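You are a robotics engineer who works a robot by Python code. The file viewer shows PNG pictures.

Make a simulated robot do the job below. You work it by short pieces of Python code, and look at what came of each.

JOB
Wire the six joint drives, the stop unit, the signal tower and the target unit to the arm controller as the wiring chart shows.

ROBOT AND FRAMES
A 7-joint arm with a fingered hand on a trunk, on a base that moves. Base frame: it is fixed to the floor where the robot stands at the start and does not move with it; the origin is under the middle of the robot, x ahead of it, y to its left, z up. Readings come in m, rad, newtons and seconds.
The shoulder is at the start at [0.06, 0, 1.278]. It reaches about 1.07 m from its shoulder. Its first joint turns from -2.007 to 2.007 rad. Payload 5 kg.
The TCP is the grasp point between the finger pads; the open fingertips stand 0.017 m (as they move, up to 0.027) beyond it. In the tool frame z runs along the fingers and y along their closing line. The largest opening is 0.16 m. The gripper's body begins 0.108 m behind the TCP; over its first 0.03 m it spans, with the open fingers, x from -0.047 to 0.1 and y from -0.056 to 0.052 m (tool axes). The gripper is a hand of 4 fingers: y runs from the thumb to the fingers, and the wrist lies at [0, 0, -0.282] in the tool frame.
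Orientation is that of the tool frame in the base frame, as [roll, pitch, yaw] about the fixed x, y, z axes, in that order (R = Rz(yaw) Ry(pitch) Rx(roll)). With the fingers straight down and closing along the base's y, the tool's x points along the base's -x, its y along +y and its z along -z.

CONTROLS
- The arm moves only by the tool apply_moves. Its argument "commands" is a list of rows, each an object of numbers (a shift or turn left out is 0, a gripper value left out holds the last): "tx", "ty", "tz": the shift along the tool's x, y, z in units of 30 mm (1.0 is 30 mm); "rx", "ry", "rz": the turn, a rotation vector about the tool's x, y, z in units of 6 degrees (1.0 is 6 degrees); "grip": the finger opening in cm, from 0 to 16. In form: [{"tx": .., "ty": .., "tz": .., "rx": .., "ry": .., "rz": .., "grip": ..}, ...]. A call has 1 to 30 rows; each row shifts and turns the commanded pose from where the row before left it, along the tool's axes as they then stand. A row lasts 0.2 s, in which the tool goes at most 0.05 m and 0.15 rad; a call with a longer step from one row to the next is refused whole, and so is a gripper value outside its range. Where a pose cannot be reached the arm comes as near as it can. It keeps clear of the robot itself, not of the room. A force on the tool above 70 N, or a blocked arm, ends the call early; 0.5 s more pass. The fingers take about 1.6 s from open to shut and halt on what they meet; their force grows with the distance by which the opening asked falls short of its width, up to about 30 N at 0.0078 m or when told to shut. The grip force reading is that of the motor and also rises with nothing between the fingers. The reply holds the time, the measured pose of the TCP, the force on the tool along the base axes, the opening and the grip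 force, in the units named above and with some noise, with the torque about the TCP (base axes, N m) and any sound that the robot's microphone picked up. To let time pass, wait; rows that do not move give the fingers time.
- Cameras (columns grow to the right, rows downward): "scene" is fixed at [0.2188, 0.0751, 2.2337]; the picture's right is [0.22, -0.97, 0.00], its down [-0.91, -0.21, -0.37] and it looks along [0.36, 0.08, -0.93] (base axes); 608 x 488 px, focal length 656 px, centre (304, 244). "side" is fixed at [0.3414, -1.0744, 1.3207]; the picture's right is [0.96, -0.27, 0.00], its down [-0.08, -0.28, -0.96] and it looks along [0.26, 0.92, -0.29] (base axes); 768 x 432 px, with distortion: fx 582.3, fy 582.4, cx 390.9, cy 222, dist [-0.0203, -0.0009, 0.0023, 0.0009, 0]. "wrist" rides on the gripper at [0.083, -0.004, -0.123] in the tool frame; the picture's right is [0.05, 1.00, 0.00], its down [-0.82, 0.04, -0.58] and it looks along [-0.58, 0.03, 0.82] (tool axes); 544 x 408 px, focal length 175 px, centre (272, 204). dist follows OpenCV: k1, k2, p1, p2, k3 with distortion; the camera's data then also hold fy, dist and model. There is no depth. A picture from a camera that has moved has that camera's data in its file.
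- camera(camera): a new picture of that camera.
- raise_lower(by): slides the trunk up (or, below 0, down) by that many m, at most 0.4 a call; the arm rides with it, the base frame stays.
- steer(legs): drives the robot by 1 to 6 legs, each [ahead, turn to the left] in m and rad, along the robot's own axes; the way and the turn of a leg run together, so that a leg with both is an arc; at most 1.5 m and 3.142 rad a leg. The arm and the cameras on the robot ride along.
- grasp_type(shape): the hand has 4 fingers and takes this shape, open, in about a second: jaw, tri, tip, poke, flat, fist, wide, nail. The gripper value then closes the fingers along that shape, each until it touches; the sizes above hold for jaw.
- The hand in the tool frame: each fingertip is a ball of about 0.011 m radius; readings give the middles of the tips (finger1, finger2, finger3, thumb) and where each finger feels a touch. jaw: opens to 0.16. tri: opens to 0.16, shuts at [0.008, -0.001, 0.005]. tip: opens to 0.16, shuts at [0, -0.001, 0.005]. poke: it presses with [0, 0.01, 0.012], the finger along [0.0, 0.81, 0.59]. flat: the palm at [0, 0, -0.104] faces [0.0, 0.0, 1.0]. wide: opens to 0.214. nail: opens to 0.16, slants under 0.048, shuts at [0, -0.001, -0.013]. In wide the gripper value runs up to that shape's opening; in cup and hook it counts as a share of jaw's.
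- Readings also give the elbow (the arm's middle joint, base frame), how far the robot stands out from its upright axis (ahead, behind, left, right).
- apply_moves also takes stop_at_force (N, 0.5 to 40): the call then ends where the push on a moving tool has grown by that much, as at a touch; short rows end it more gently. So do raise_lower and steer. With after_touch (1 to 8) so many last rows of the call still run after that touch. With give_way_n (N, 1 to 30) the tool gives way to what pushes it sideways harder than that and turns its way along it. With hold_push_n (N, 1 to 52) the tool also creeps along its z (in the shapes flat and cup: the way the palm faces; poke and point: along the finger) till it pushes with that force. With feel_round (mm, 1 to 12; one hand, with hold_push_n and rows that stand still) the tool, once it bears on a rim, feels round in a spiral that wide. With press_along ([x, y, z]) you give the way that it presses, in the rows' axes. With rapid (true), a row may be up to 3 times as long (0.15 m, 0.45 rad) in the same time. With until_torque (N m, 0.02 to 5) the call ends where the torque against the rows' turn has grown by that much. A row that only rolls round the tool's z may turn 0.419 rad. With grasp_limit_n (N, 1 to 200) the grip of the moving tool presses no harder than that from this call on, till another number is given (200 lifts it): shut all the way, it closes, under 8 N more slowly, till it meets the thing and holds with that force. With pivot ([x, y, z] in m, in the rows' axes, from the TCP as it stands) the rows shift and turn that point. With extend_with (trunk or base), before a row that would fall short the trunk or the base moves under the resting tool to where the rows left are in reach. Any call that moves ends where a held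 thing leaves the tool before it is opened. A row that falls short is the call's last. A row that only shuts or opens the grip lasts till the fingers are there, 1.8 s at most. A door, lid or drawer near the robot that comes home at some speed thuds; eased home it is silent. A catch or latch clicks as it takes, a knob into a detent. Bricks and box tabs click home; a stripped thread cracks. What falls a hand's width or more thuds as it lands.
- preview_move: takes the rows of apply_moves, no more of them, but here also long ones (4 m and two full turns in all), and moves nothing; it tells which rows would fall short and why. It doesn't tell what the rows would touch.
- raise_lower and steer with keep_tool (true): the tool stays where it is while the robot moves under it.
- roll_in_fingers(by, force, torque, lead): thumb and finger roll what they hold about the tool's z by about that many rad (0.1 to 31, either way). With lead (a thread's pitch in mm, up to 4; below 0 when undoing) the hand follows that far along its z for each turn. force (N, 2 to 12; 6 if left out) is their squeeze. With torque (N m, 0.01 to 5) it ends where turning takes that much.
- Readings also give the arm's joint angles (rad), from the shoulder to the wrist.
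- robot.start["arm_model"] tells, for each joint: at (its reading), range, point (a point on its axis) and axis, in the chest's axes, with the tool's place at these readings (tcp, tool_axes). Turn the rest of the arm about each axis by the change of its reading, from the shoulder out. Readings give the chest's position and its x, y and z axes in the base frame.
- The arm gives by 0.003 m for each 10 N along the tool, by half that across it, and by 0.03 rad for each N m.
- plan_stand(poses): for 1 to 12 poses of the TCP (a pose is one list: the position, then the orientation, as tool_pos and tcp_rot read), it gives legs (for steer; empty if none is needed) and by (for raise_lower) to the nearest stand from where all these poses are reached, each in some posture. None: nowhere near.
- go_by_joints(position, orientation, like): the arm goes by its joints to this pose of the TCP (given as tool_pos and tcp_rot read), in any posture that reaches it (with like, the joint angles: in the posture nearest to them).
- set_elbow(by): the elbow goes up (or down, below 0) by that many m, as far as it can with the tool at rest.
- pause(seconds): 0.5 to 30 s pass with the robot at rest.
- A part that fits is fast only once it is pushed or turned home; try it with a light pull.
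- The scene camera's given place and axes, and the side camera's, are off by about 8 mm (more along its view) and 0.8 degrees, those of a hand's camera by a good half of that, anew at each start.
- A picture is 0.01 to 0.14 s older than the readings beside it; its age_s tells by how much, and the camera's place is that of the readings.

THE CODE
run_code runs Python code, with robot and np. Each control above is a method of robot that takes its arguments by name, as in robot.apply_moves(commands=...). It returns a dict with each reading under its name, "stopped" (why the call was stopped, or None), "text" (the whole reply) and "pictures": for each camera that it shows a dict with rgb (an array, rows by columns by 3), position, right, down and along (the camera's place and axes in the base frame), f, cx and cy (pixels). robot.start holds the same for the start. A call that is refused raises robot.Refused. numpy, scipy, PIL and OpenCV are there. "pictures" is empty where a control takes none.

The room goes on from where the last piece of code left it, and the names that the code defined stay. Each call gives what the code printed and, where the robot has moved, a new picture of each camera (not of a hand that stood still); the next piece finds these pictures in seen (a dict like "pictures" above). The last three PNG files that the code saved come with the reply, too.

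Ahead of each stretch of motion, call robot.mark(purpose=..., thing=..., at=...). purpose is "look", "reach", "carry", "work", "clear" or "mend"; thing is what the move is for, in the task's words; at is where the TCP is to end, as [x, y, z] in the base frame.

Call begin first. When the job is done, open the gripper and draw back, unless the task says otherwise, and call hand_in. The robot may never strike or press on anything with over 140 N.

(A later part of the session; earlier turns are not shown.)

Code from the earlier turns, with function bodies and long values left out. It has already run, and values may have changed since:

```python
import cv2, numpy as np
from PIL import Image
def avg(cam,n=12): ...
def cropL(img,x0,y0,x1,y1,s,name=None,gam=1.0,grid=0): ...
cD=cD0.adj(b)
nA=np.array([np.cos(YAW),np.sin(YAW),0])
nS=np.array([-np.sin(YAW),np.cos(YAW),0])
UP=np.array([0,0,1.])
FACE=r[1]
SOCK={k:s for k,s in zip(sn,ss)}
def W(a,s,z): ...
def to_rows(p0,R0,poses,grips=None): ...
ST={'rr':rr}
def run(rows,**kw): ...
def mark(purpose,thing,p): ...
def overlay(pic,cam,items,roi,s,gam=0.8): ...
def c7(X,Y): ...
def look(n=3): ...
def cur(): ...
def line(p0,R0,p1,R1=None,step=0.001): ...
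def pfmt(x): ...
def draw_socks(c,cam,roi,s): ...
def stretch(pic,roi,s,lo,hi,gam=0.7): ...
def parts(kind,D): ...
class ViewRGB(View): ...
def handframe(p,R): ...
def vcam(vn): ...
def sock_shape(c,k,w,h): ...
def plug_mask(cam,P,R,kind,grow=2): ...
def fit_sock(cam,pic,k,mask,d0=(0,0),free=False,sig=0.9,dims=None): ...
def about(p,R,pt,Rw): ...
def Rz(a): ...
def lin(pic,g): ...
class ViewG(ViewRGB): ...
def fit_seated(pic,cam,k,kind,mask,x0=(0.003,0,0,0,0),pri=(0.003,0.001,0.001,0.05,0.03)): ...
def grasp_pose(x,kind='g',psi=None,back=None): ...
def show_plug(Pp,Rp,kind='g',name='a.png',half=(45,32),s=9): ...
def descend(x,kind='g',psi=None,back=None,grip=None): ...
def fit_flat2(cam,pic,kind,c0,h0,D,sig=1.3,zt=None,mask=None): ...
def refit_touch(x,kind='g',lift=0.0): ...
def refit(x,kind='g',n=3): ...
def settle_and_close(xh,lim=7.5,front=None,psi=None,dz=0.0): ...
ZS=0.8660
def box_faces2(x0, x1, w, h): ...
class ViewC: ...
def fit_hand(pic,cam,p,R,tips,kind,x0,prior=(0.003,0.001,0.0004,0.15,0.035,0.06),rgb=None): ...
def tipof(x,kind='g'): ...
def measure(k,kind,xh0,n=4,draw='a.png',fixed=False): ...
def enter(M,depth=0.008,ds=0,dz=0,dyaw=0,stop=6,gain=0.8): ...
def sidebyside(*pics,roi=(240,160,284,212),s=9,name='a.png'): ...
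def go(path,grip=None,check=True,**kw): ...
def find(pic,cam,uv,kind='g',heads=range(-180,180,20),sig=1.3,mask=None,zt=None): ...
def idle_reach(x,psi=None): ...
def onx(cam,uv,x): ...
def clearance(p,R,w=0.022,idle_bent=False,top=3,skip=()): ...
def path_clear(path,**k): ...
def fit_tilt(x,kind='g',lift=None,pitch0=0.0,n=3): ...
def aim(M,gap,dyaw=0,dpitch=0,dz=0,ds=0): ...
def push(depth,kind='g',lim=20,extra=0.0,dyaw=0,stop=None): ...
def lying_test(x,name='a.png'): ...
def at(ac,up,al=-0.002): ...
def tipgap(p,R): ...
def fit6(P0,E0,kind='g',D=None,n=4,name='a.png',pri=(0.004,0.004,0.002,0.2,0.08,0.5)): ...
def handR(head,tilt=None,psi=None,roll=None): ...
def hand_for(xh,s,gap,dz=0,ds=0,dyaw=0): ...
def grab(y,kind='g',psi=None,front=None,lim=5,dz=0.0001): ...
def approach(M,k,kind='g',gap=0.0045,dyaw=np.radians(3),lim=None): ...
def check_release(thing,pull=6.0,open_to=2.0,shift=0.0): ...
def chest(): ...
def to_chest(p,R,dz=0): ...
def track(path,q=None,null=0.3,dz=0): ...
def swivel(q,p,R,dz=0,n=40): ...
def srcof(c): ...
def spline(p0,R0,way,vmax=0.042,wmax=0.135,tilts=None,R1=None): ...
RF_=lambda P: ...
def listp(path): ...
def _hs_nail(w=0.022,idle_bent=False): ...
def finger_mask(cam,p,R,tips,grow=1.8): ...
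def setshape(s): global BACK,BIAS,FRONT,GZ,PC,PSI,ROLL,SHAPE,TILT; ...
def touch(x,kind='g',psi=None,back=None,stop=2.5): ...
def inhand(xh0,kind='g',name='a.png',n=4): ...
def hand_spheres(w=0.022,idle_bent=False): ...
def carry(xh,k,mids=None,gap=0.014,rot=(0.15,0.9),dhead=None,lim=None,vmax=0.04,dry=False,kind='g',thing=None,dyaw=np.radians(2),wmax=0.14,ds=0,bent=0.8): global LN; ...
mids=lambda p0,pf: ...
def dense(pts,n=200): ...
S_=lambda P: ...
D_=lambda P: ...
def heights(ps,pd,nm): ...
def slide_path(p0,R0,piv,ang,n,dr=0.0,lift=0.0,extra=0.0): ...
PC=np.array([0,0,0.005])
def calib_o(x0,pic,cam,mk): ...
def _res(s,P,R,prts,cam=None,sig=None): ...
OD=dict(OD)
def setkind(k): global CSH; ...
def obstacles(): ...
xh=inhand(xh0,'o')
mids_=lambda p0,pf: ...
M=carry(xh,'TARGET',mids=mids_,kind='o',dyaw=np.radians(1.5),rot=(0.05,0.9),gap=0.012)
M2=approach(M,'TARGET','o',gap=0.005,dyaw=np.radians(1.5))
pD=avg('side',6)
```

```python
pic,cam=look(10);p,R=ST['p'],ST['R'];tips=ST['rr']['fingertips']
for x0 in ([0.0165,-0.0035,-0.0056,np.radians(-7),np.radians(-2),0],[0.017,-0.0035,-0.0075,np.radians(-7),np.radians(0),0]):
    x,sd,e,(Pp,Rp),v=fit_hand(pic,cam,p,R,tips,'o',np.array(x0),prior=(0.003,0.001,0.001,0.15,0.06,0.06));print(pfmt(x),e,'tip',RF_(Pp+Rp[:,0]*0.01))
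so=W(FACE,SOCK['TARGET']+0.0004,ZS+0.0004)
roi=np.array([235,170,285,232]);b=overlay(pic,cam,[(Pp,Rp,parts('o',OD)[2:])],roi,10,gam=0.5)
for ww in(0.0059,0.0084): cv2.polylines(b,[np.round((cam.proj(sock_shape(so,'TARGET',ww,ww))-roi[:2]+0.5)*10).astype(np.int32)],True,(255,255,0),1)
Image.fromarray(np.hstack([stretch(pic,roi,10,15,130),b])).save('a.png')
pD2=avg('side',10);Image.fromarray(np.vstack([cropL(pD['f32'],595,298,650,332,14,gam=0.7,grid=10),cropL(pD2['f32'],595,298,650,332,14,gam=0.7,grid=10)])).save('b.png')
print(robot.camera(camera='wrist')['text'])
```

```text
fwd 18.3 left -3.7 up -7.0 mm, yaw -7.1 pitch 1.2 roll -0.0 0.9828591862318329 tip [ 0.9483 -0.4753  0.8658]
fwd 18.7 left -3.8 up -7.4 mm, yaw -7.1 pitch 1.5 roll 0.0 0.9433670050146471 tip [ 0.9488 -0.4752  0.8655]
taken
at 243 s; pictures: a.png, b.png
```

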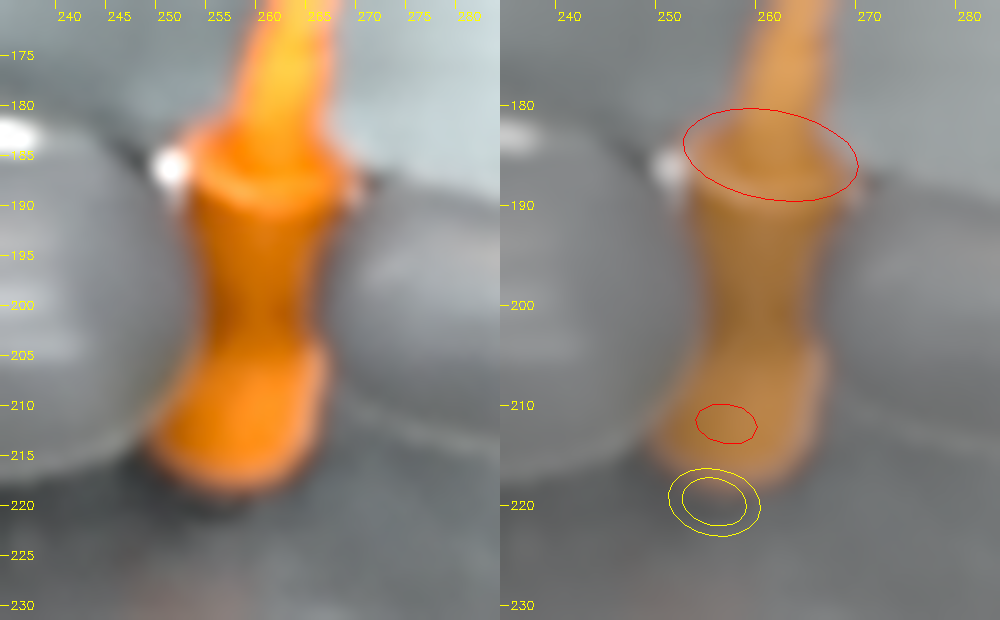

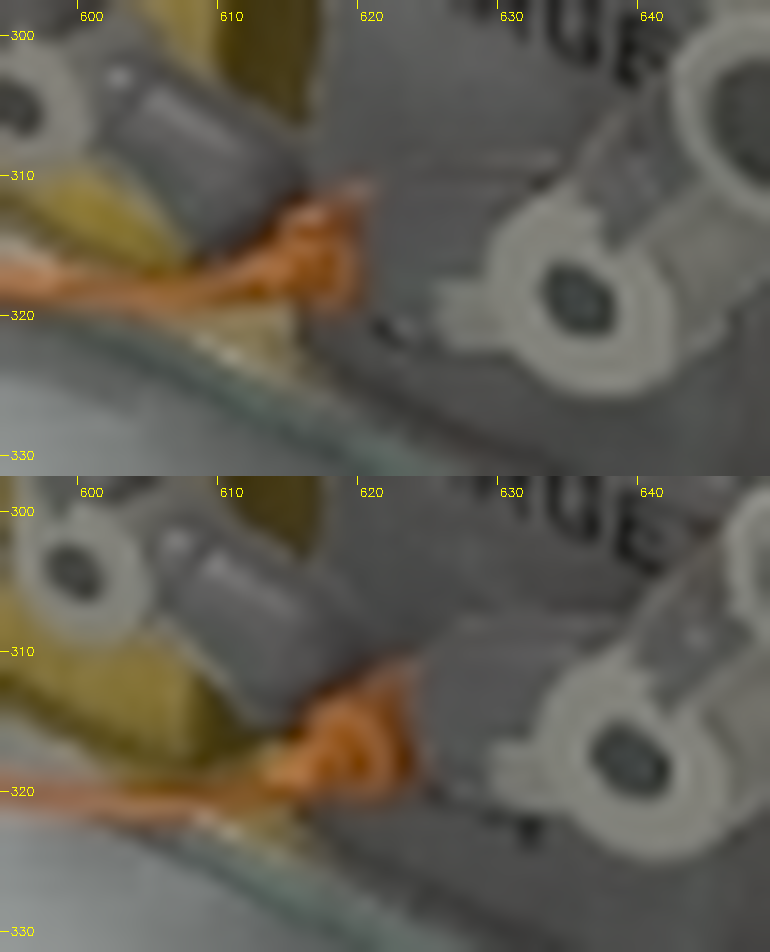

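```python
def ostate(x0,k,draw='a.png',n=6,prior=(0.003,0.001,0.001,0.15,0.06,0.06)):
    pic,cam=look(n);p,R=ST['p'],ST['R'];tips=ST['rr']['fingertips']
    x,sd,e,(Pp,Rp),v=fit_hand(pic,cam,p,R,tips,'o',np.array(x0,float),prior=prior);t=RF_(Pp+Rp[:,0]*0.01)
    print(pfmt(x),'err %.2f'%e,'| tip depth %.1f ds %.1f dz %.1f'%((t[0]-FACE)*1000,(t[1]-SOCK[k])*1000,(t[2]-ZS)*1000),'world yaw %.1f pitch %.1f'%(np.degrees(np.arctan2(Rp[:,0]@nS,Rp[:,0]@nA)),np.degrees(np.arcsin(Rp[2,0]))),clearance(p,R,w=0.009,idle_bent=0.85,top=3))
    so=W(FACE,SOCK[k],ZS);roi=np.array([235,172,285,236]);b=overlay(pic,cam,[(Pp,Rp,parts('o',OD)[2:])],roi,9,gam=0.5)
    for ww in(0.0059,0.0084): cv2.polylines(b,[np.round((cam.proj(sock_shape(so,k,ww,ww))-roi[:2]+0.5)*9).astype(np.int32)],True,(255,255,0),1)
    Image.fromarray(np.hstack([stretch(pic,roi,9,10,160),b])).save(draw);ST['plug']=(Pp,Rp);ST['depth']=t[0]-FACE;return x
p0,R0=cur()
rr=run(to_rows(p0,R0,[(p0+UP*0.001+nS*0.0006,R0),(p0+UP*0.0022+nS*0.0013,R0),(p0+UP*0.0022+nS*0.0013,R0)]),grasp_limit_n=11)
xh2=ostate(x,'TARGET')
```

```text
t 243.9 pinch(a,s,z) [ 0.9205 -0.4746  0.872 ] head 10.3 tilt 4.9 roll -0.7 F(a,s,z) [-1.8 -2.4 -1.3] T [ 0.02 -0.01 -0.07] w 0.0057 gf 10.7 q [0.75, 1.417, 0.307, 0.702, -0.609, 1.157, -2.62] stopped: None
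    fingertips: [[0.0303, 0.096, 0.0033], [-0.0001, 0.0119, -0.012], [-0.03, 0.0952, 0.0044], [-0.0004, -0.0182, -0.013]]
    touch: [-, [0.0032, 0.0044, -0.0041], -, [-0.0041, -0.009, -0.0057]]
    joints allow a turn about the tool's z of: [6.109, -0.349]
fwd 18.9 left -4.3 up -9.4 mm, yaw -6.9 pitch -1.8 roll 0.0 err 1.26 | tip depth 2.3 ds 1.2 dz -1.9 world yaw 3.3 pitch 0.7 [(3.4, 'idle_front', 'STOP'), (6.9, 'thumbk1', 'TARGET'), (17.7, 'idle_front', 'STOPBUTTON')]
at 244 s; pictures: scene, wrist, side, a.png
```

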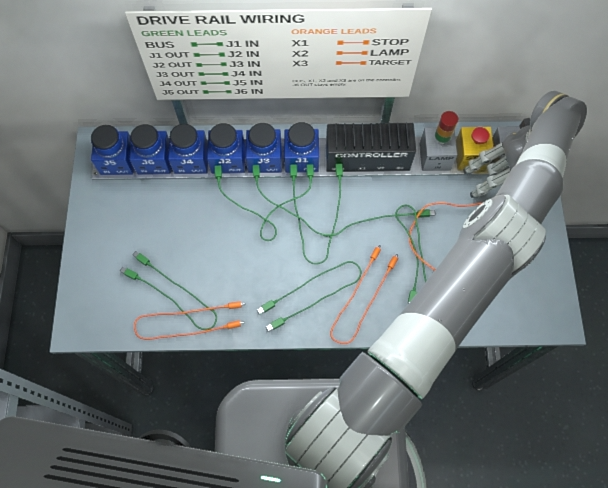

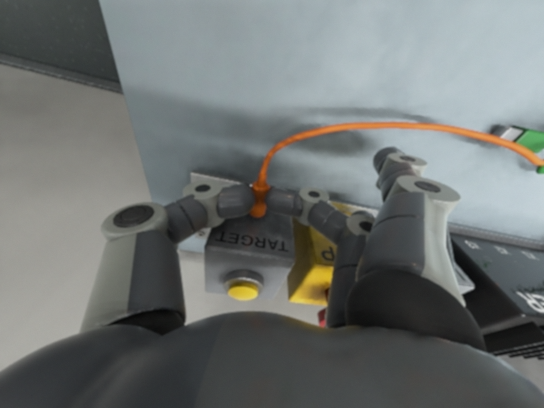

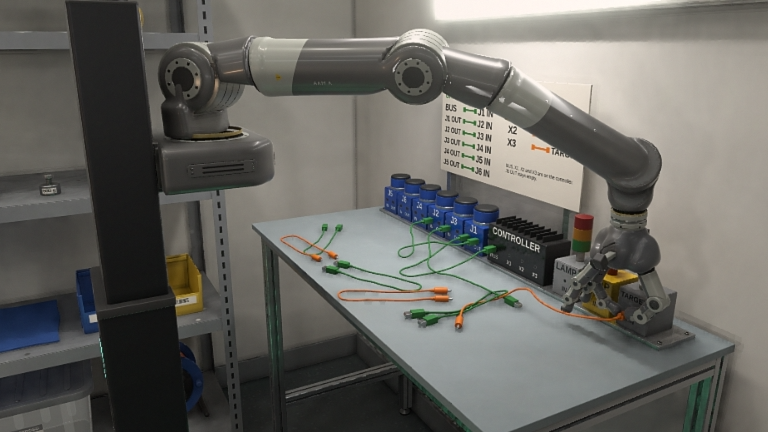

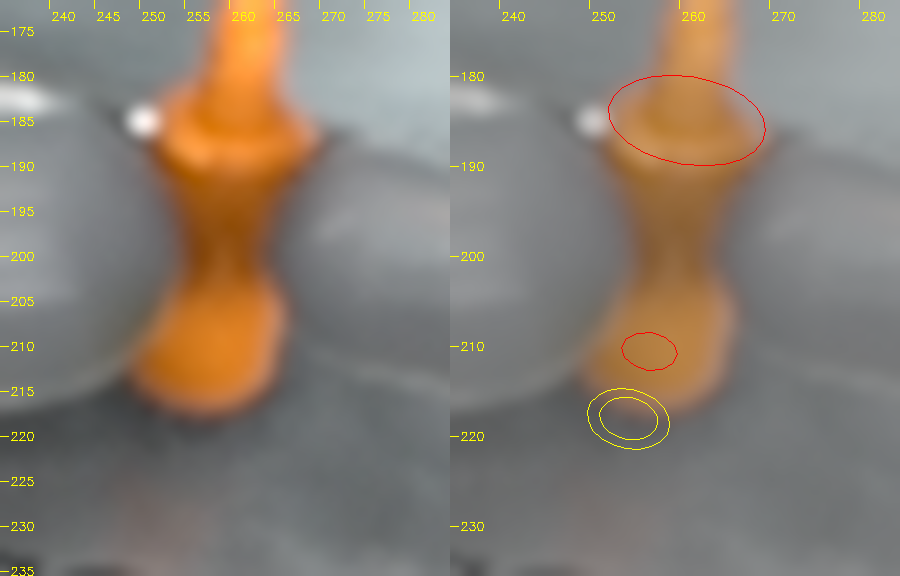

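```python
p0,R0=cur()
p1,R1=about(p0,R0,p0+R0@PC,Rz(np.radians(2.0)));p1=p1+nA*0.006+nS*0.0018+UP*0.0008
mark('work','orange plug into TARGET',p1)
rr=run(to_rows(p0,R0,line(p0,R0,p1,R1,step=0.0012)),stop_at_force=7)
xh2=ostate(xh2,'TARGET');print(rr.get('heard'))
```

```text
t 246.0 pinch(a,s,z) [ 0.9226 -0.4757  0.8733] head 12.2 tilt 5.0 roll -0.8 F(a,s,z) [-2.3 -3.4 -0.1] T [ 0.01 -0.02 -0.1 ] w 0.0053 gf 10.8 q [0.749, 1.426, 0.311, 0.684, -0.614, 1.166, -2.655] stopped: stopped in row 6: the force on the tool changed by as much as was asked; the commanded pose now lies on the row's line, as far along as the tool got
    fingertips: [[0.0299, 0.0953, 0.0046], [-0.0001, 0.0119, -0.012], [-0.03, 0.0952, 0.0044], [-0.0004, -0.0182, -0.013]]
    touch: [-, [0.0031, 0.004, -0.0057], -, [-0.0055, -0.0099, -0.0039]]
    joints allow a turn about the tool's z of: [6.109, -0.349]
    stopped in row 6: the force on the tool changed by as much as was asked; the commanded pose now lies on the row's line, as far along as the tool got
fwd 16.8 left -4.5 up -8.3 mm, yaw -8.0 pitch -4.1 roll -0.0 err 1.04 | tip depth 2.6 ds -0.1 dz 0.1 world yaw 4.1 pitch -1.5 [(3.8, 'thumbk1', 'TARGET'), (4.2, 'idle_front', 'STOP'), (17.7, 'idle_front', 'STOPBUTTON')]
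None
at 246 s; pictures: scene, wrist, side, a.png
```

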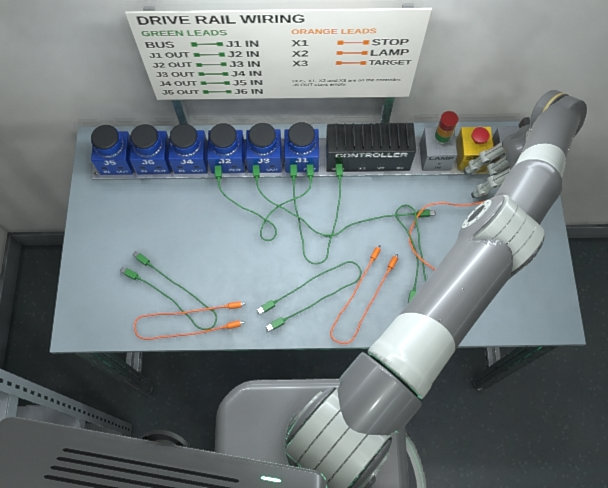

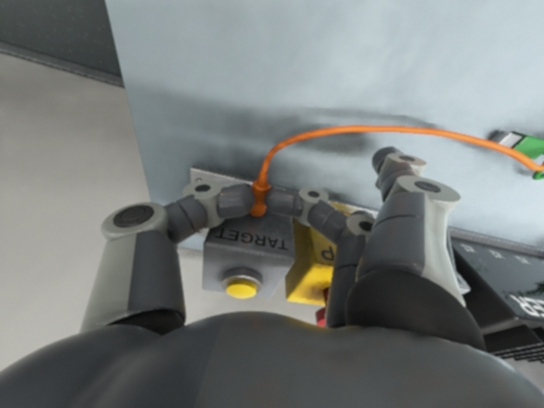

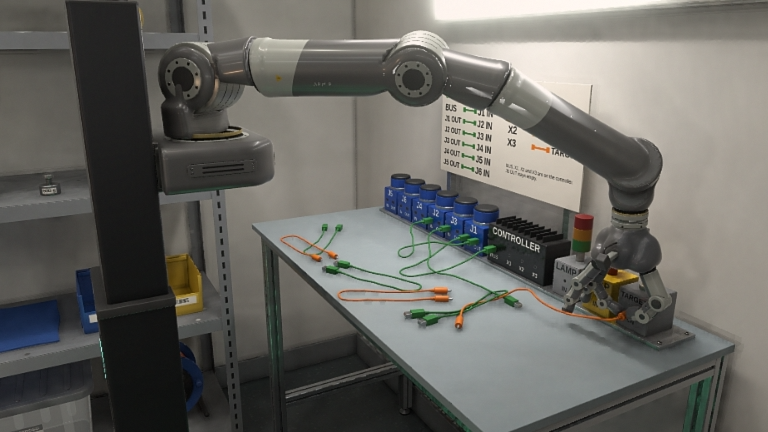

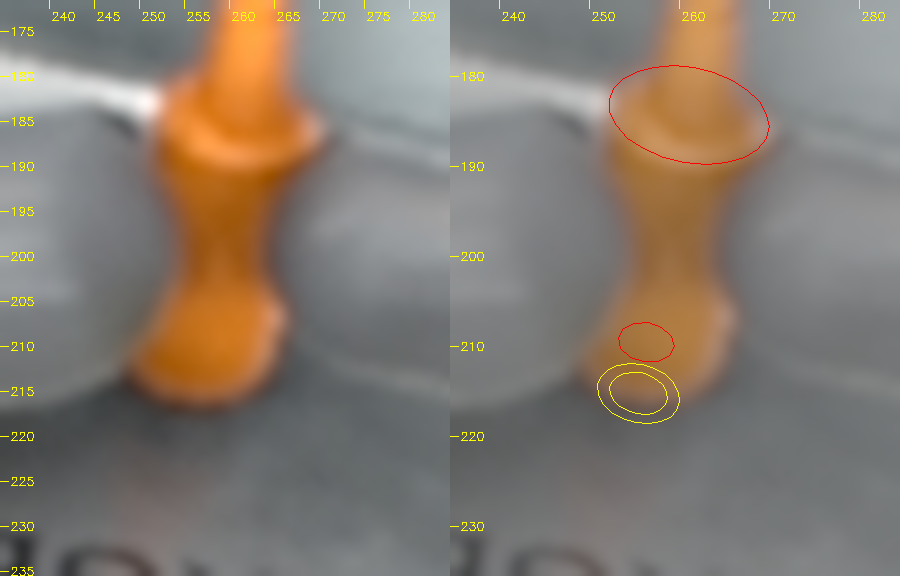

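```python
pD3=avg('side',16)
def ochroma(im): I=255*(im/255)**1.6;return I[...,0]-1.3*I[...,1]+0.3*I[...,2]
Pp,Rp=ST['plug']
roi=(600,302,636,328)
ims=[]
for pk,(P_,R_) in((pD,(M2['Pp'],M2['Rp'])),(pD3,(Pp,Rp))):
    a=cropL(pk['f32'],*roi,16,gam=0.6,grid=5);b=overlay(pk,cD,[(P_,R_,parts('o',OD)[1:])],roi,16,gam=0.6)
    ims.append(np.hstack([a,b]))
Image.fromarray(np.vstack(ims)).save('a.png')
P0=M2['Pp']-M2['Rp'][:,0]*0.0277
print(cD.proj(P0),[(cD.proj(P0+d*0.001)-cD.proj(P0)).round(2) for d in(nA,nS,UP)])
```

```text
[616.2437 315.6852] [array([ 0.38, -0.11]), array([-0.44, -0.21]), array([ 0.06, -0.5 ])]
at 246 s; pictures: a.png
```

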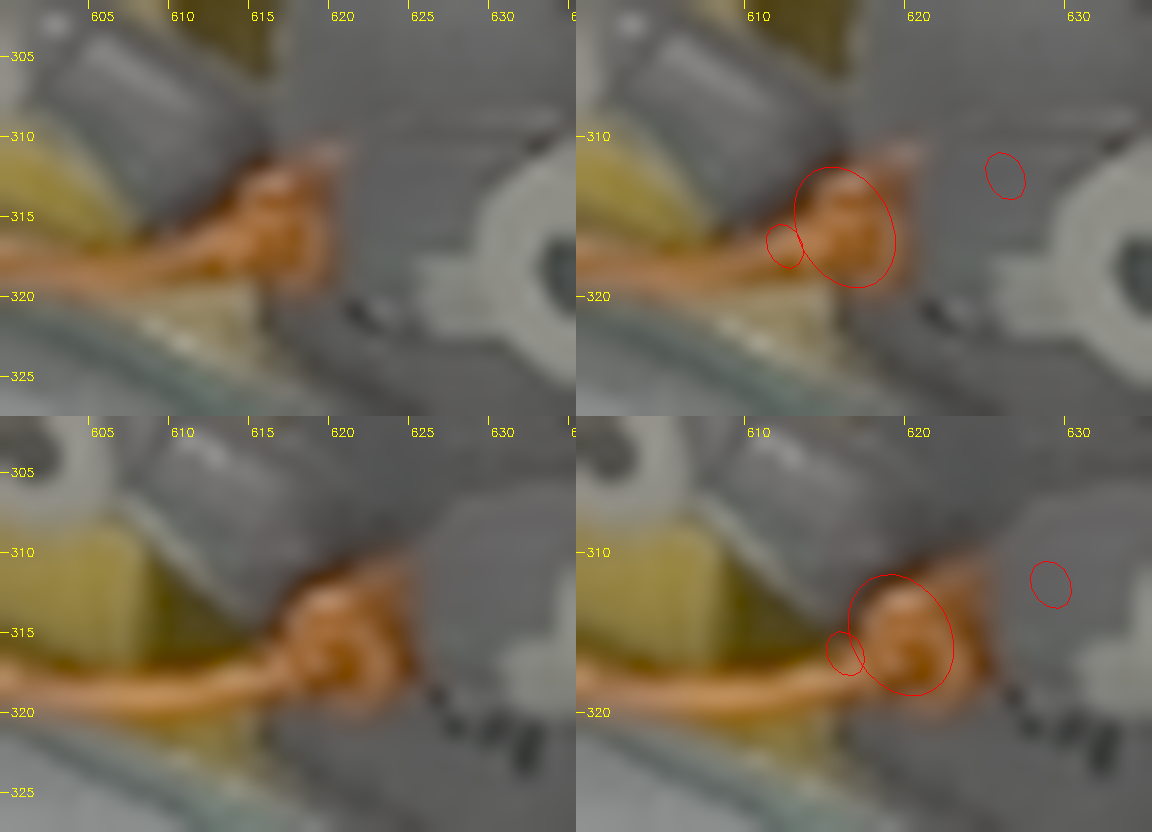

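```python
p0,R0=cur()
pa=p0-nS*0.0006+nA*0.001
p1=p0+nA*0.0085-nS*0.0012+UP*0.0003
mark('work','orange plug into TARGET',p1)
rr=run(to_rows(p0,R0,[(pa,R0)]+line(pa,R0,p1,R0,step=0.0012)),stop_at_force=14,grasp_limit_n=20)
xh2=ostate(xh2,'TARGET');print(rr.get('heard'))
```

```text
t 248.1 pinch(a,s,z) [ 0.9248 -0.4767  0.8725] head 11.9 tilt 4.8 roll -0.7 F(a,s,z) [-15.2  -3.1   0.2] T [-0.02 -0.05 -0.15] w 0.0046 gf 20.4 q [0.737, 1.449, 0.307, 0.634, -0.62, 1.199, -2.669] stopped: None
    fingertips: [[0.031, 0.0944, 0.0036], [0.0003, 0.0112, -0.0119], [-0.0298, 0.0944, 0.0032], [0.0003, -0.0179, -0.0144]]
    touch: [-, [0.0005, 0.0039, -0.0054], -, [-0.0039, -0.0092, -0.0043]]
    joints allow a turn about the tool's z of: [6.109, -0.349]
fwd 16.0 left -2.6 up -8.3 mm, yaw -2.7 pitch -1.1 roll -0.0 err 0.80 | tip depth 3.5 ds 1.1 dz -0.4 world yaw 9.1 pitch 1.4 [(1.5, 'idle_front', 'STOP'), (2.9, 'thumbk1', 'TARGET'), (15.2, 'idle_front', 'STOPBUTTON')]
None
at 248 s; pictures: scene, wrist, side, a.png
```

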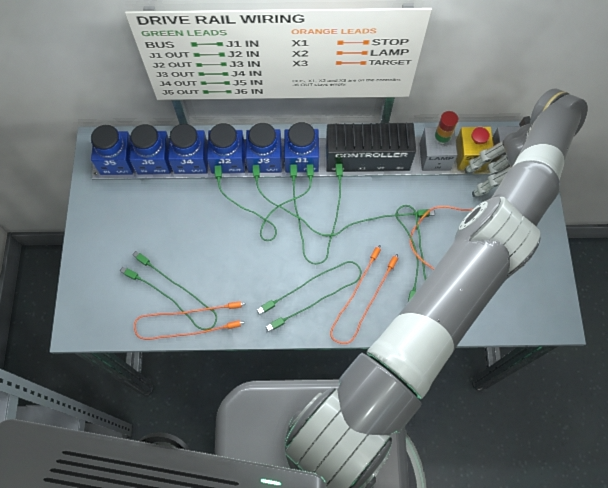

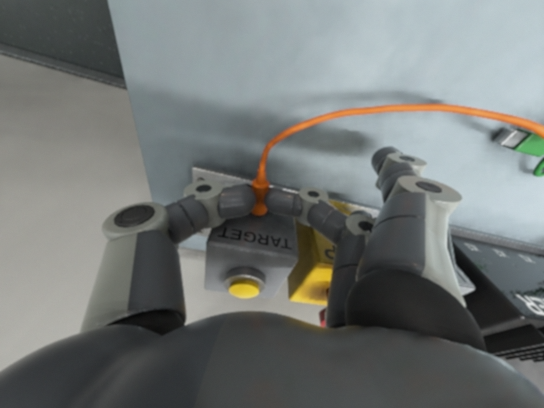

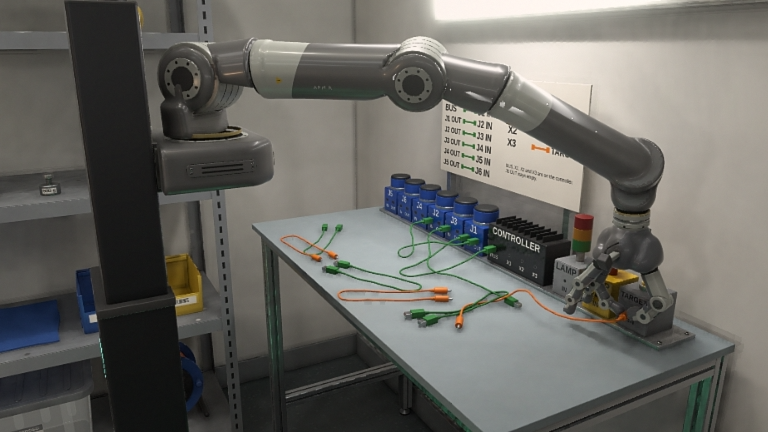

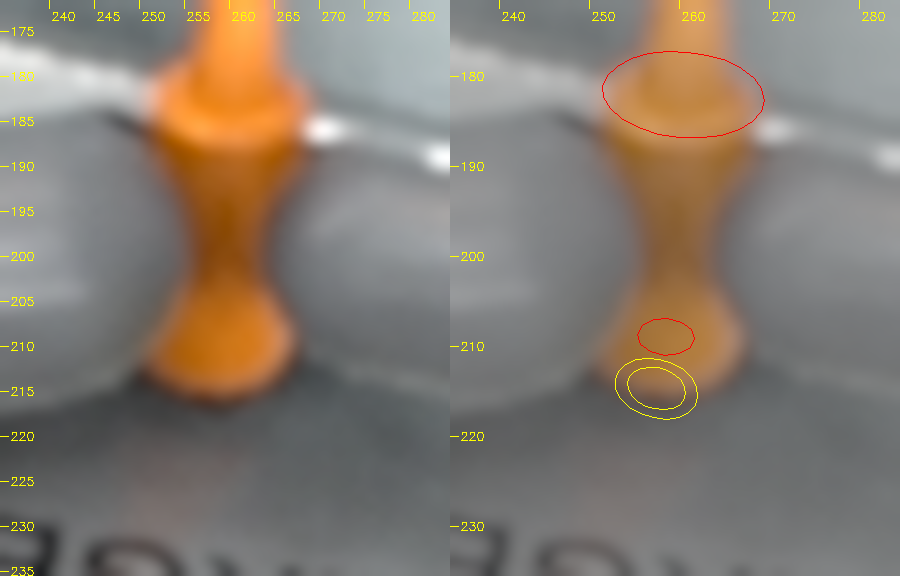

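```python
p0,R0=cur()
mark('mend','orange plug into TARGET',p0+nS*0.004)
rr=run(to_rows(p0,R0,[(p0-nA*0.003+nS*0.0003,R0),(p0-nA*0.006+nS*0.001,R0)]))
p0,R0=cur()
rr=run(to_rows(p0,R0,line(p0,R0,p0+nS*0.005,R0,step=0.0013)),grasp_limit_n=9)
xh2=ostate(xh2,'TARGET')
```

```text
t 248.9 pinch(a,s,z) [ 0.923  -0.4759  0.8735] head 11.9 tilt 4.9 roll -0.8 F(a,s,z) [-1.2 -6.3 -1.7] T [ 0.02 -0.01 -0.2 ] w 0.0038 gf 20.1 q [0.744, 1.431, 0.307, 0.67, -0.614, 1.173, -2.655] stopped: None
    fingertips: [[0.031, 0.0944, 0.0036], [0.0003, 0.0112, -0.0119], [-0.0298, 0.0944, 0.0032], [0.0006, -0.0176, -0.0126]]
    touch: [-, [0.0035, 0.0047, -0.0054], -, [-0.0041, -0.0078, -0.0045]]
    joints allow a turn about the tool's z of: [6.109, -0.349]
t 250.0 pinch(a,s,z) [ 0.9233 -0.4723  0.8736] head 11.9 tilt 5.0 roll -0.9 F(a,s,z) [-2.9 -7.  -1.6] T [ 0.04  0.03 -0.15] w 0.0043 gf 10.0 q [0.744, 1.417, 0.307, 0.698, -0.613, 1.157, -2.641] stopped: None
    fingertips: [[0.031, 0.0944, 0.0036], [0.0003, 0.0112, -0.0119], [-0.0298, 0.0944, 0.0032], [0.0004, -0.0184, -0.013]]
    touch: [-, [0.0036, 0.0033, -0.0037], -, [-0.0064, -0.0107, -0.0018]]
    joints allow a turn about the tool's z of: [6.109, -0.349]
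fwd 15.7 left -6.3 up -8.8 mm, yaw -11.4 pitch -1.6 roll -0.0 err 1.03 | tip depth 2.8 ds 0.0 dz -0.6 world yaw 0.4 pitch 1.0 [(2.5, 'thumbk1', 'TARGET'), (2.9, 'idle_front', 'STOP'), (16.3, 'idle_front', 'STOPBUTTON')]
at 250 s; pictures: scene, wrist, side, a.png
```

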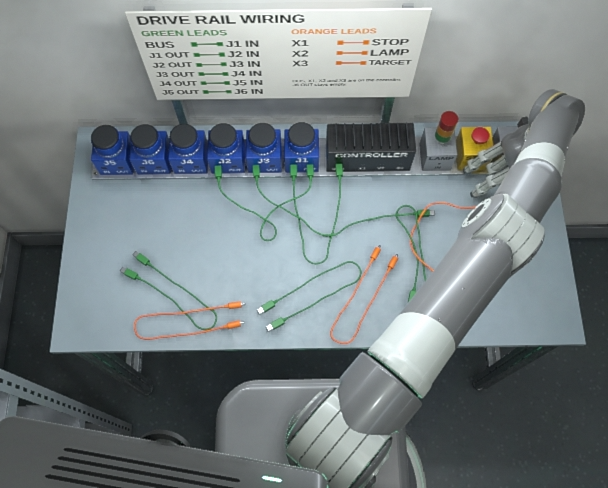

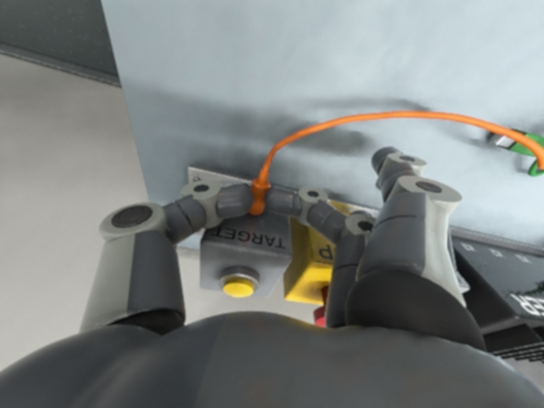

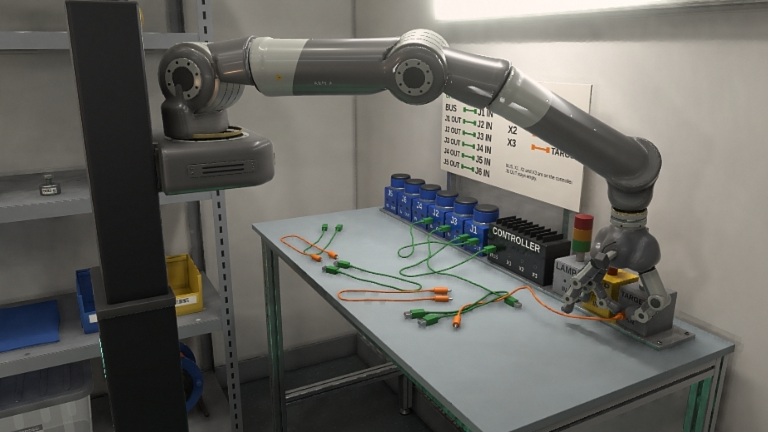

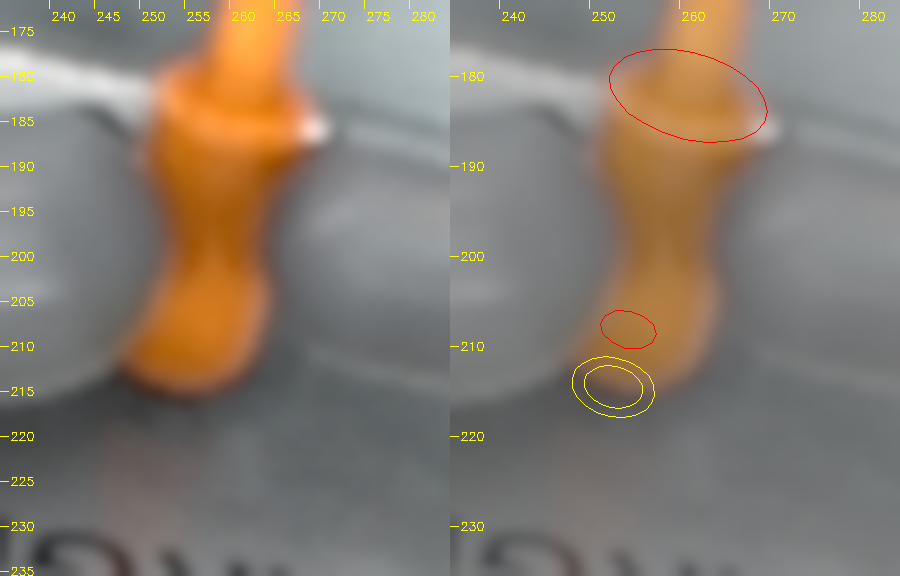

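```python
p0,R0=cur()
p1=p0+nA*0.0075-nS*0.0003-UP*0.0002
mark('work','orange plug into TARGET',p1)
rr=run(to_rows(p0,R0,line(p0,R0,p1,R0,step=0.0012)),stop_at_force=12,grasp_limit_n=14)
xh2=ostate(xh2,'TARGET');print(rr.get('heard'))
```

```text
t 251.8 pinch(a,s,z) [ 0.9254 -0.4735  0.8721] head 12.1 tilt 4.9 roll -0.7 F(a,s,z) [-13.7  -5.2   0.3] T [ 0.07 -0.12  0.01] w 0.0037 gf 14.0 q [0.735, 1.442, 0.307, 0.653, -0.616, 1.185, -2.658] stopped: None
    fingertips: [[0.031, 0.0944, 0.0036], [0.0003, 0.0112, -0.0119], [-0.0306, 0.0948, 0.0036], [0.0004, -0.0184, -0.013]]
    touch: [-, [0.0039, 0.0043, -0.0048], [-0.0412, 0.0824, -0.0326], [-0.0066, -0.0106, -0.0034]]
    joints allow a turn about the tool's z of: [6.109, -0.349]
fwd 14.6 left -5.2 up -8.3 mm, yaw -9.8 pitch 0.5 roll -0.0 err 0.61 | tip depth 3.7 ds 0.6 dz -0.2 world yaw 2.2 pitch 3.0 [(0.2, 'thumbk1', 'TARGET'), (0.9, 'idle_front', 'STOP'), (14.2, 'idle_front', 'STOPBUTTON')]
None
at 252 s; pictures: scene, wrist, side, a.png
```

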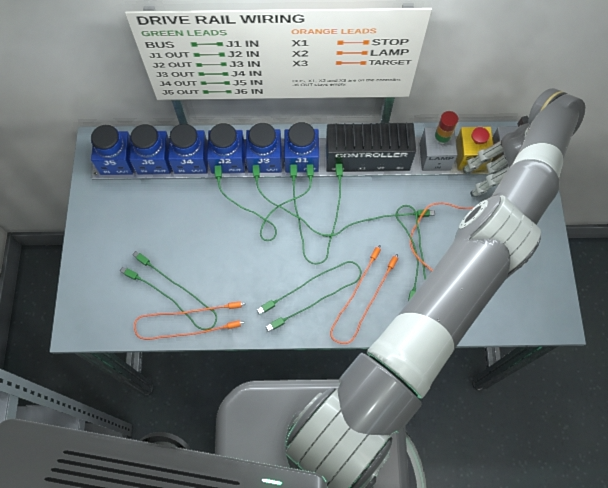

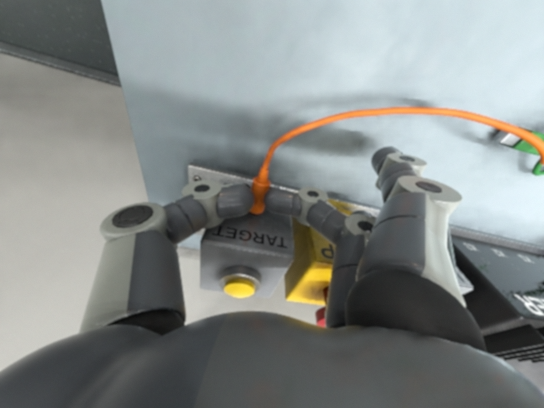

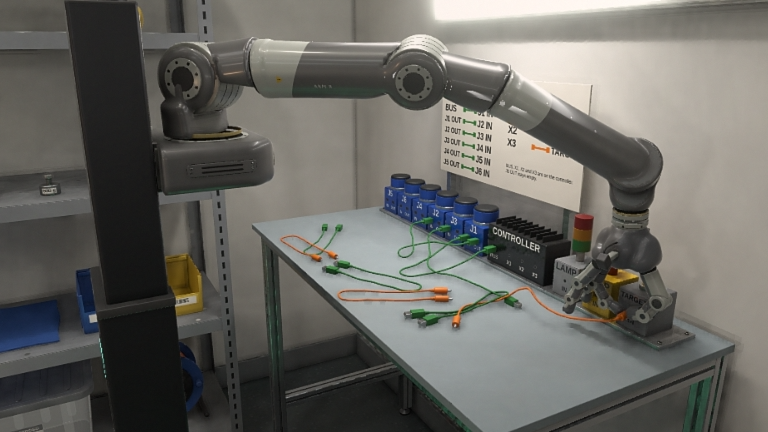

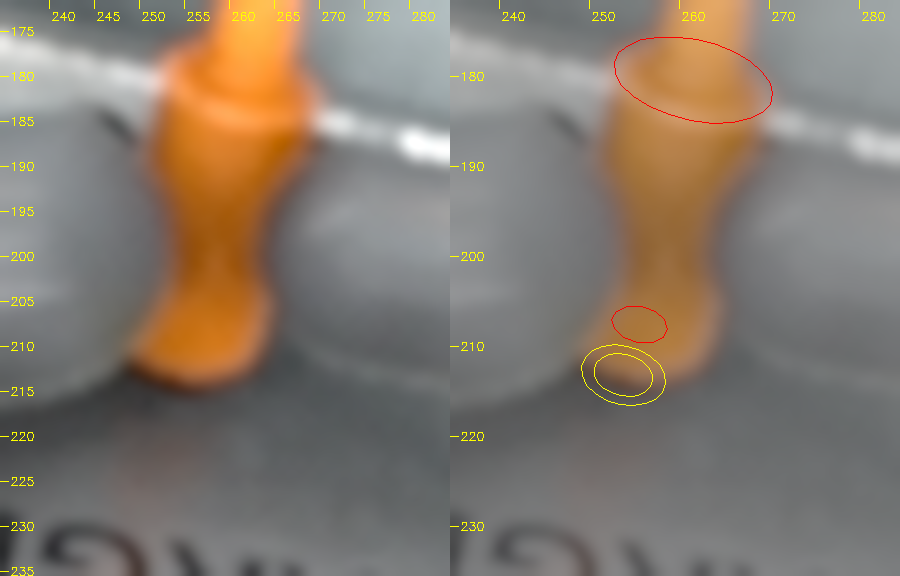

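```python
p0,R0=cur()
mark('mend','orange plug into TARGET',p0-nA*0.009)
rr=run(to_rows(p0,R0,[(p0-nA*0.003-nS*0.0002,R0),(p0-nA*0.006-nS*0.0008,R0)]))
p0,R0=cur()
pa=p0-nS*0.0012
rr=run(to_rows(p0,R0,[(p0-nS*0.0006,R0),(pa,R0)]+line(pa,R0,pa-nA*0.004,R0,step=0.0014)),grasp_limit_n=2.5)
xh3=ostate(xh2+np.r_[0.002,0,0,0,0,0],'TARGET')
```

```text
t 252.5 pinch(a,s,z) [ 0.9252 -0.4732  0.8724] head 12.2 tilt 5.0 roll -0.8 F(a,s,z) [-3.2 -7.7 -2.8] T [ 0.06  0.01 -0.11] w 0.0037 gf 14.3 q [0.742, 1.429, 0.309, 0.677, -0.613, 1.168, -2.651] stopped: None
    fingertips: [[0.031, 0.0944, 0.0036], [0.0003, 0.0112, -0.0119], [-0.0297, 0.0943, 0.0044], [0.0004, -0.0184, -0.013]]
    touch: [-, [0.0039, 0.0045, -0.005], [-0.0414, 0.0819, -0.0313], [-0.0054, -0.0094, -0.0029]]
    joints allow a turn about the tool's z of: [6.109, -0.349]
t 254.0 pinch(a,s,z) [ 0.9238 -0.4712  0.873 ] head 12.2 tilt 5.0 roll -0.8 F(a,s,z) [ 3.1 -2.3 -0.6] T [0.04 0.01 0.03] w 0.0059 gf 2.1 q [0.745, 1.417, 0.309, 0.702, -0.611, 1.154, -2.648] stopped: None
    fingertips: [[0.0302, 0.1088, -0.0036], [0.0002, 0.0131, -0.011], [-0.0304, 0.1087, -0.0039], [-0.0005, -0.02, -0.0136]]
    touch: [-, [0.0043, 0.005, -0.0048], -, [-0.0057, -0.0111, -0.003]]
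    joints allow a turn about the tool's z of: [6.109, -0.349]
fwd 15.5 left -6.9 up -9.1 mm, yaw -16.2 pitch -2.3 roll -0.0 err 0.83 | tip depth 3.7 ds 0.1 dz -0.0 world yaw -3.9 pitch 0.5 [(1.3, 'thumbk1', 'TARGET'), (2.8, 'idle_front', 'STOP'), (16.2, 'idle_front', 'STOPBUTTON')]
at 254 s; pictures: scene, wrist, side, a.png
```

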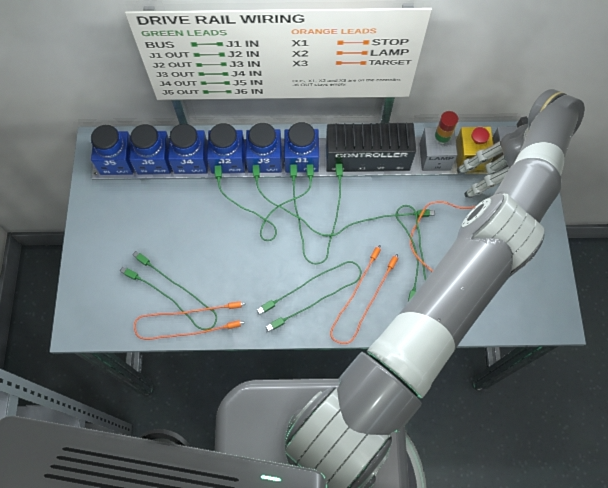

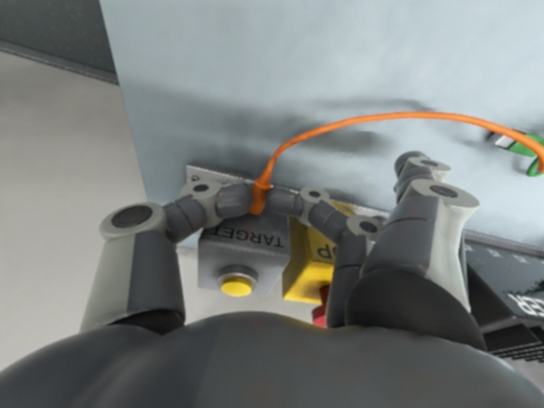

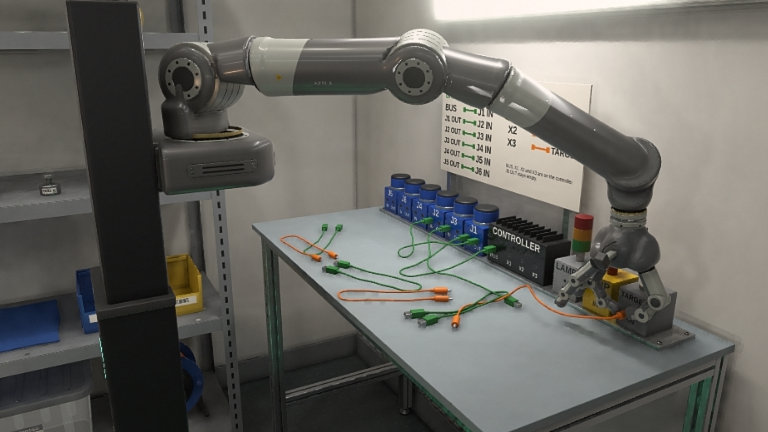

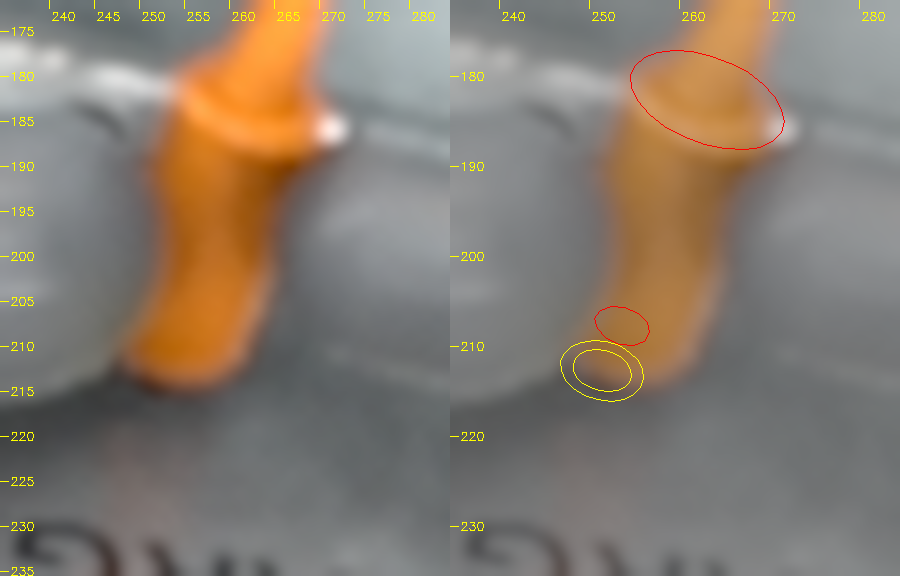

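```python
p0,R0=cur()
rr=run(to_rows(p0,R0,line(p0,R0,p0-nA*0.0072-nS*0.002,R0,step=0.0015)),grasp_limit_n=2.2)
xh3=ostate(np.r_[0.0215,-0.0065,-0.009,np.radians(-12),xh3[4],0],'TARGET')
```

```text
t 255.3 pinch(a,s,z) [ 0.9151 -0.4738  0.8724] head 12.2 tilt 5.0 roll -0.8 F(a,s,z) [ 1.2 -0.9  0.4] T [-0.03  0.02  0.01] w 0.0068 gf 2.2 q [0.763, 1.393, 0.311, 0.754, -0.606, 1.124, -2.637] stopped: None
    fingertips: [[0.0305, 0.114, -0.0062], [0.0001, 0.0131, -0.012], [-0.0301, 0.1143, -0.0052], [0.0, -0.0178, -0.0132]]
    touch: [-, [0.0, 0.0056, -0.0067], -, [-0.0065, -0.0099, -0.0016]]
    joints allow a turn about the tool's z of: [6.109, -0.349]
fwd 24.0 left -6.2 up -6.4 mm, yaw -13.2 pitch 1.2 roll -0.0 err 1.10 | tip depth 2.4 ds 0.7 dz 2.6 world yaw -0.9 pitch 3.8 [(10.6, 'thumbk1', 'TARGET'), (11.8, 'idle_front', 'STOP'), (25.1, 'idle_front', 'STOPBUTTON')]
at 255 s; pictures: scene, wrist, side, a.png
```

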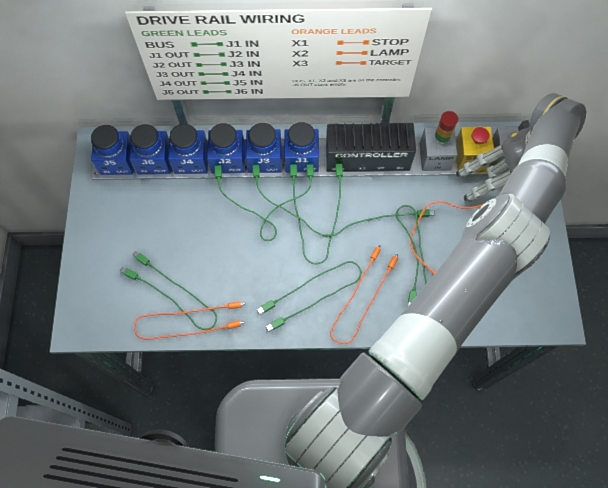

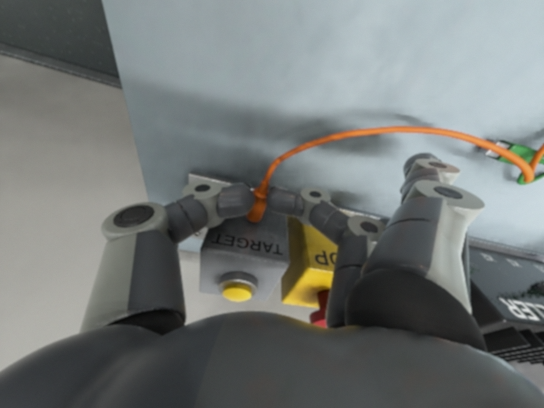

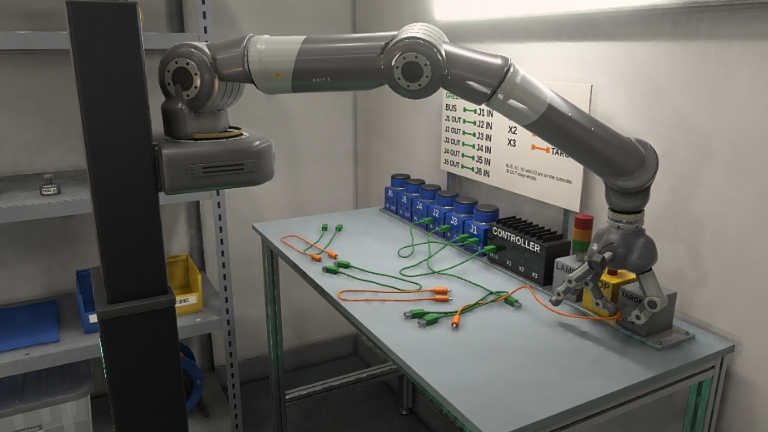

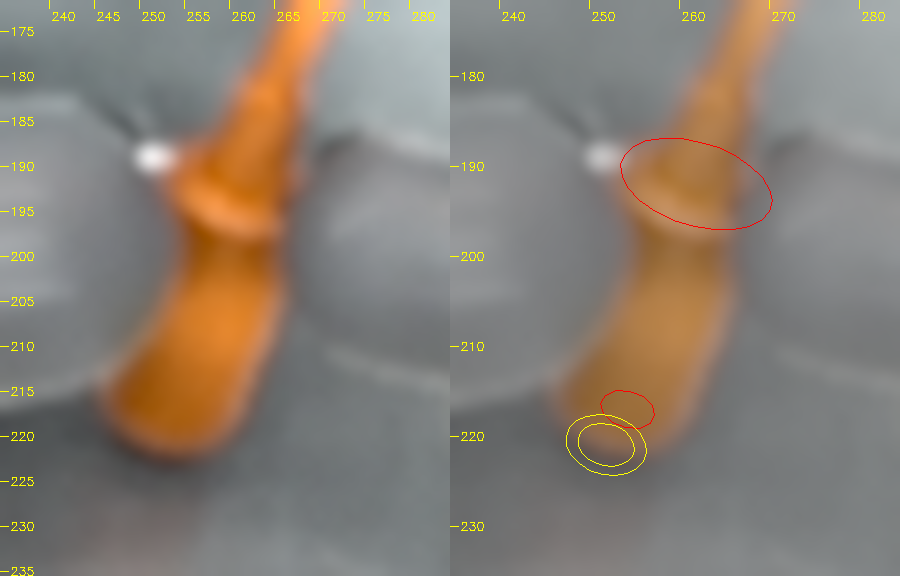

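```python
p0,R0=cur()
pa=p0+nA*0.001+nS*0.0005
p1=p0+nA*0.012+nS*0.0022+UP*0.0008
mark('work','orange plug into TARGET',p1)
rr=run(to_rows(p0,R0,[(pa,R0)]+line(pa,R0,p1,R0,step=0.0014)),stop_at_force=19,grasp_limit_n=20)
xh3=ostate(np.r_[0.0245,-0.006,-0.0085,np.radians(-11),np.radians(-2),0],'TARGET',prior=(0.003,0.001,0.0005,0.15,0.06,0.06));print(rr.get('heard'))
```

```text
t 257.6 pinch(a,s,z) [ 0.9224 -0.4752  0.8734] head 11.9 tilt 4.7 roll -0.7 F(a,s,z) [-10.4  -6.6  -1.5] T [ 0.04  0.   -0.21] w 0.0036 gf 19.7 q [0.742, 1.429, 0.304, 0.674, -0.614, 1.176, -2.653] stopped: None
    fingertips: [[0.0305, 0.095, 0.004], [-0.0009, 0.0121, -0.0122], [-0.0299, 0.0943, 0.0041], [0.0, -0.0178, -0.0132]]
    touch: [-, [0.0024, 0.0045, -0.0049], -, [-0.0052, -0.0092, -0.0043]]
    joints allow a turn about the tool's z of: [6.109, -0.349]
    heard: snap
fwd 20.5 left -4.4 up -4.6 mm, yaw -6.7 pitch -3.0 roll 0.0 err 1.48 | tip depth 6.0 ds 1.7 dz 3.5 world yaw 5.1 pitch -0.7 [(3.5, 'idle_front', 'STOP'), (3.8, 'thumbk1', 'TARGET'), (16.9, 'idle_front', 'STOPBUTTON')]
snap
at 258 s; pictures: scene, wrist, side, a.png
```

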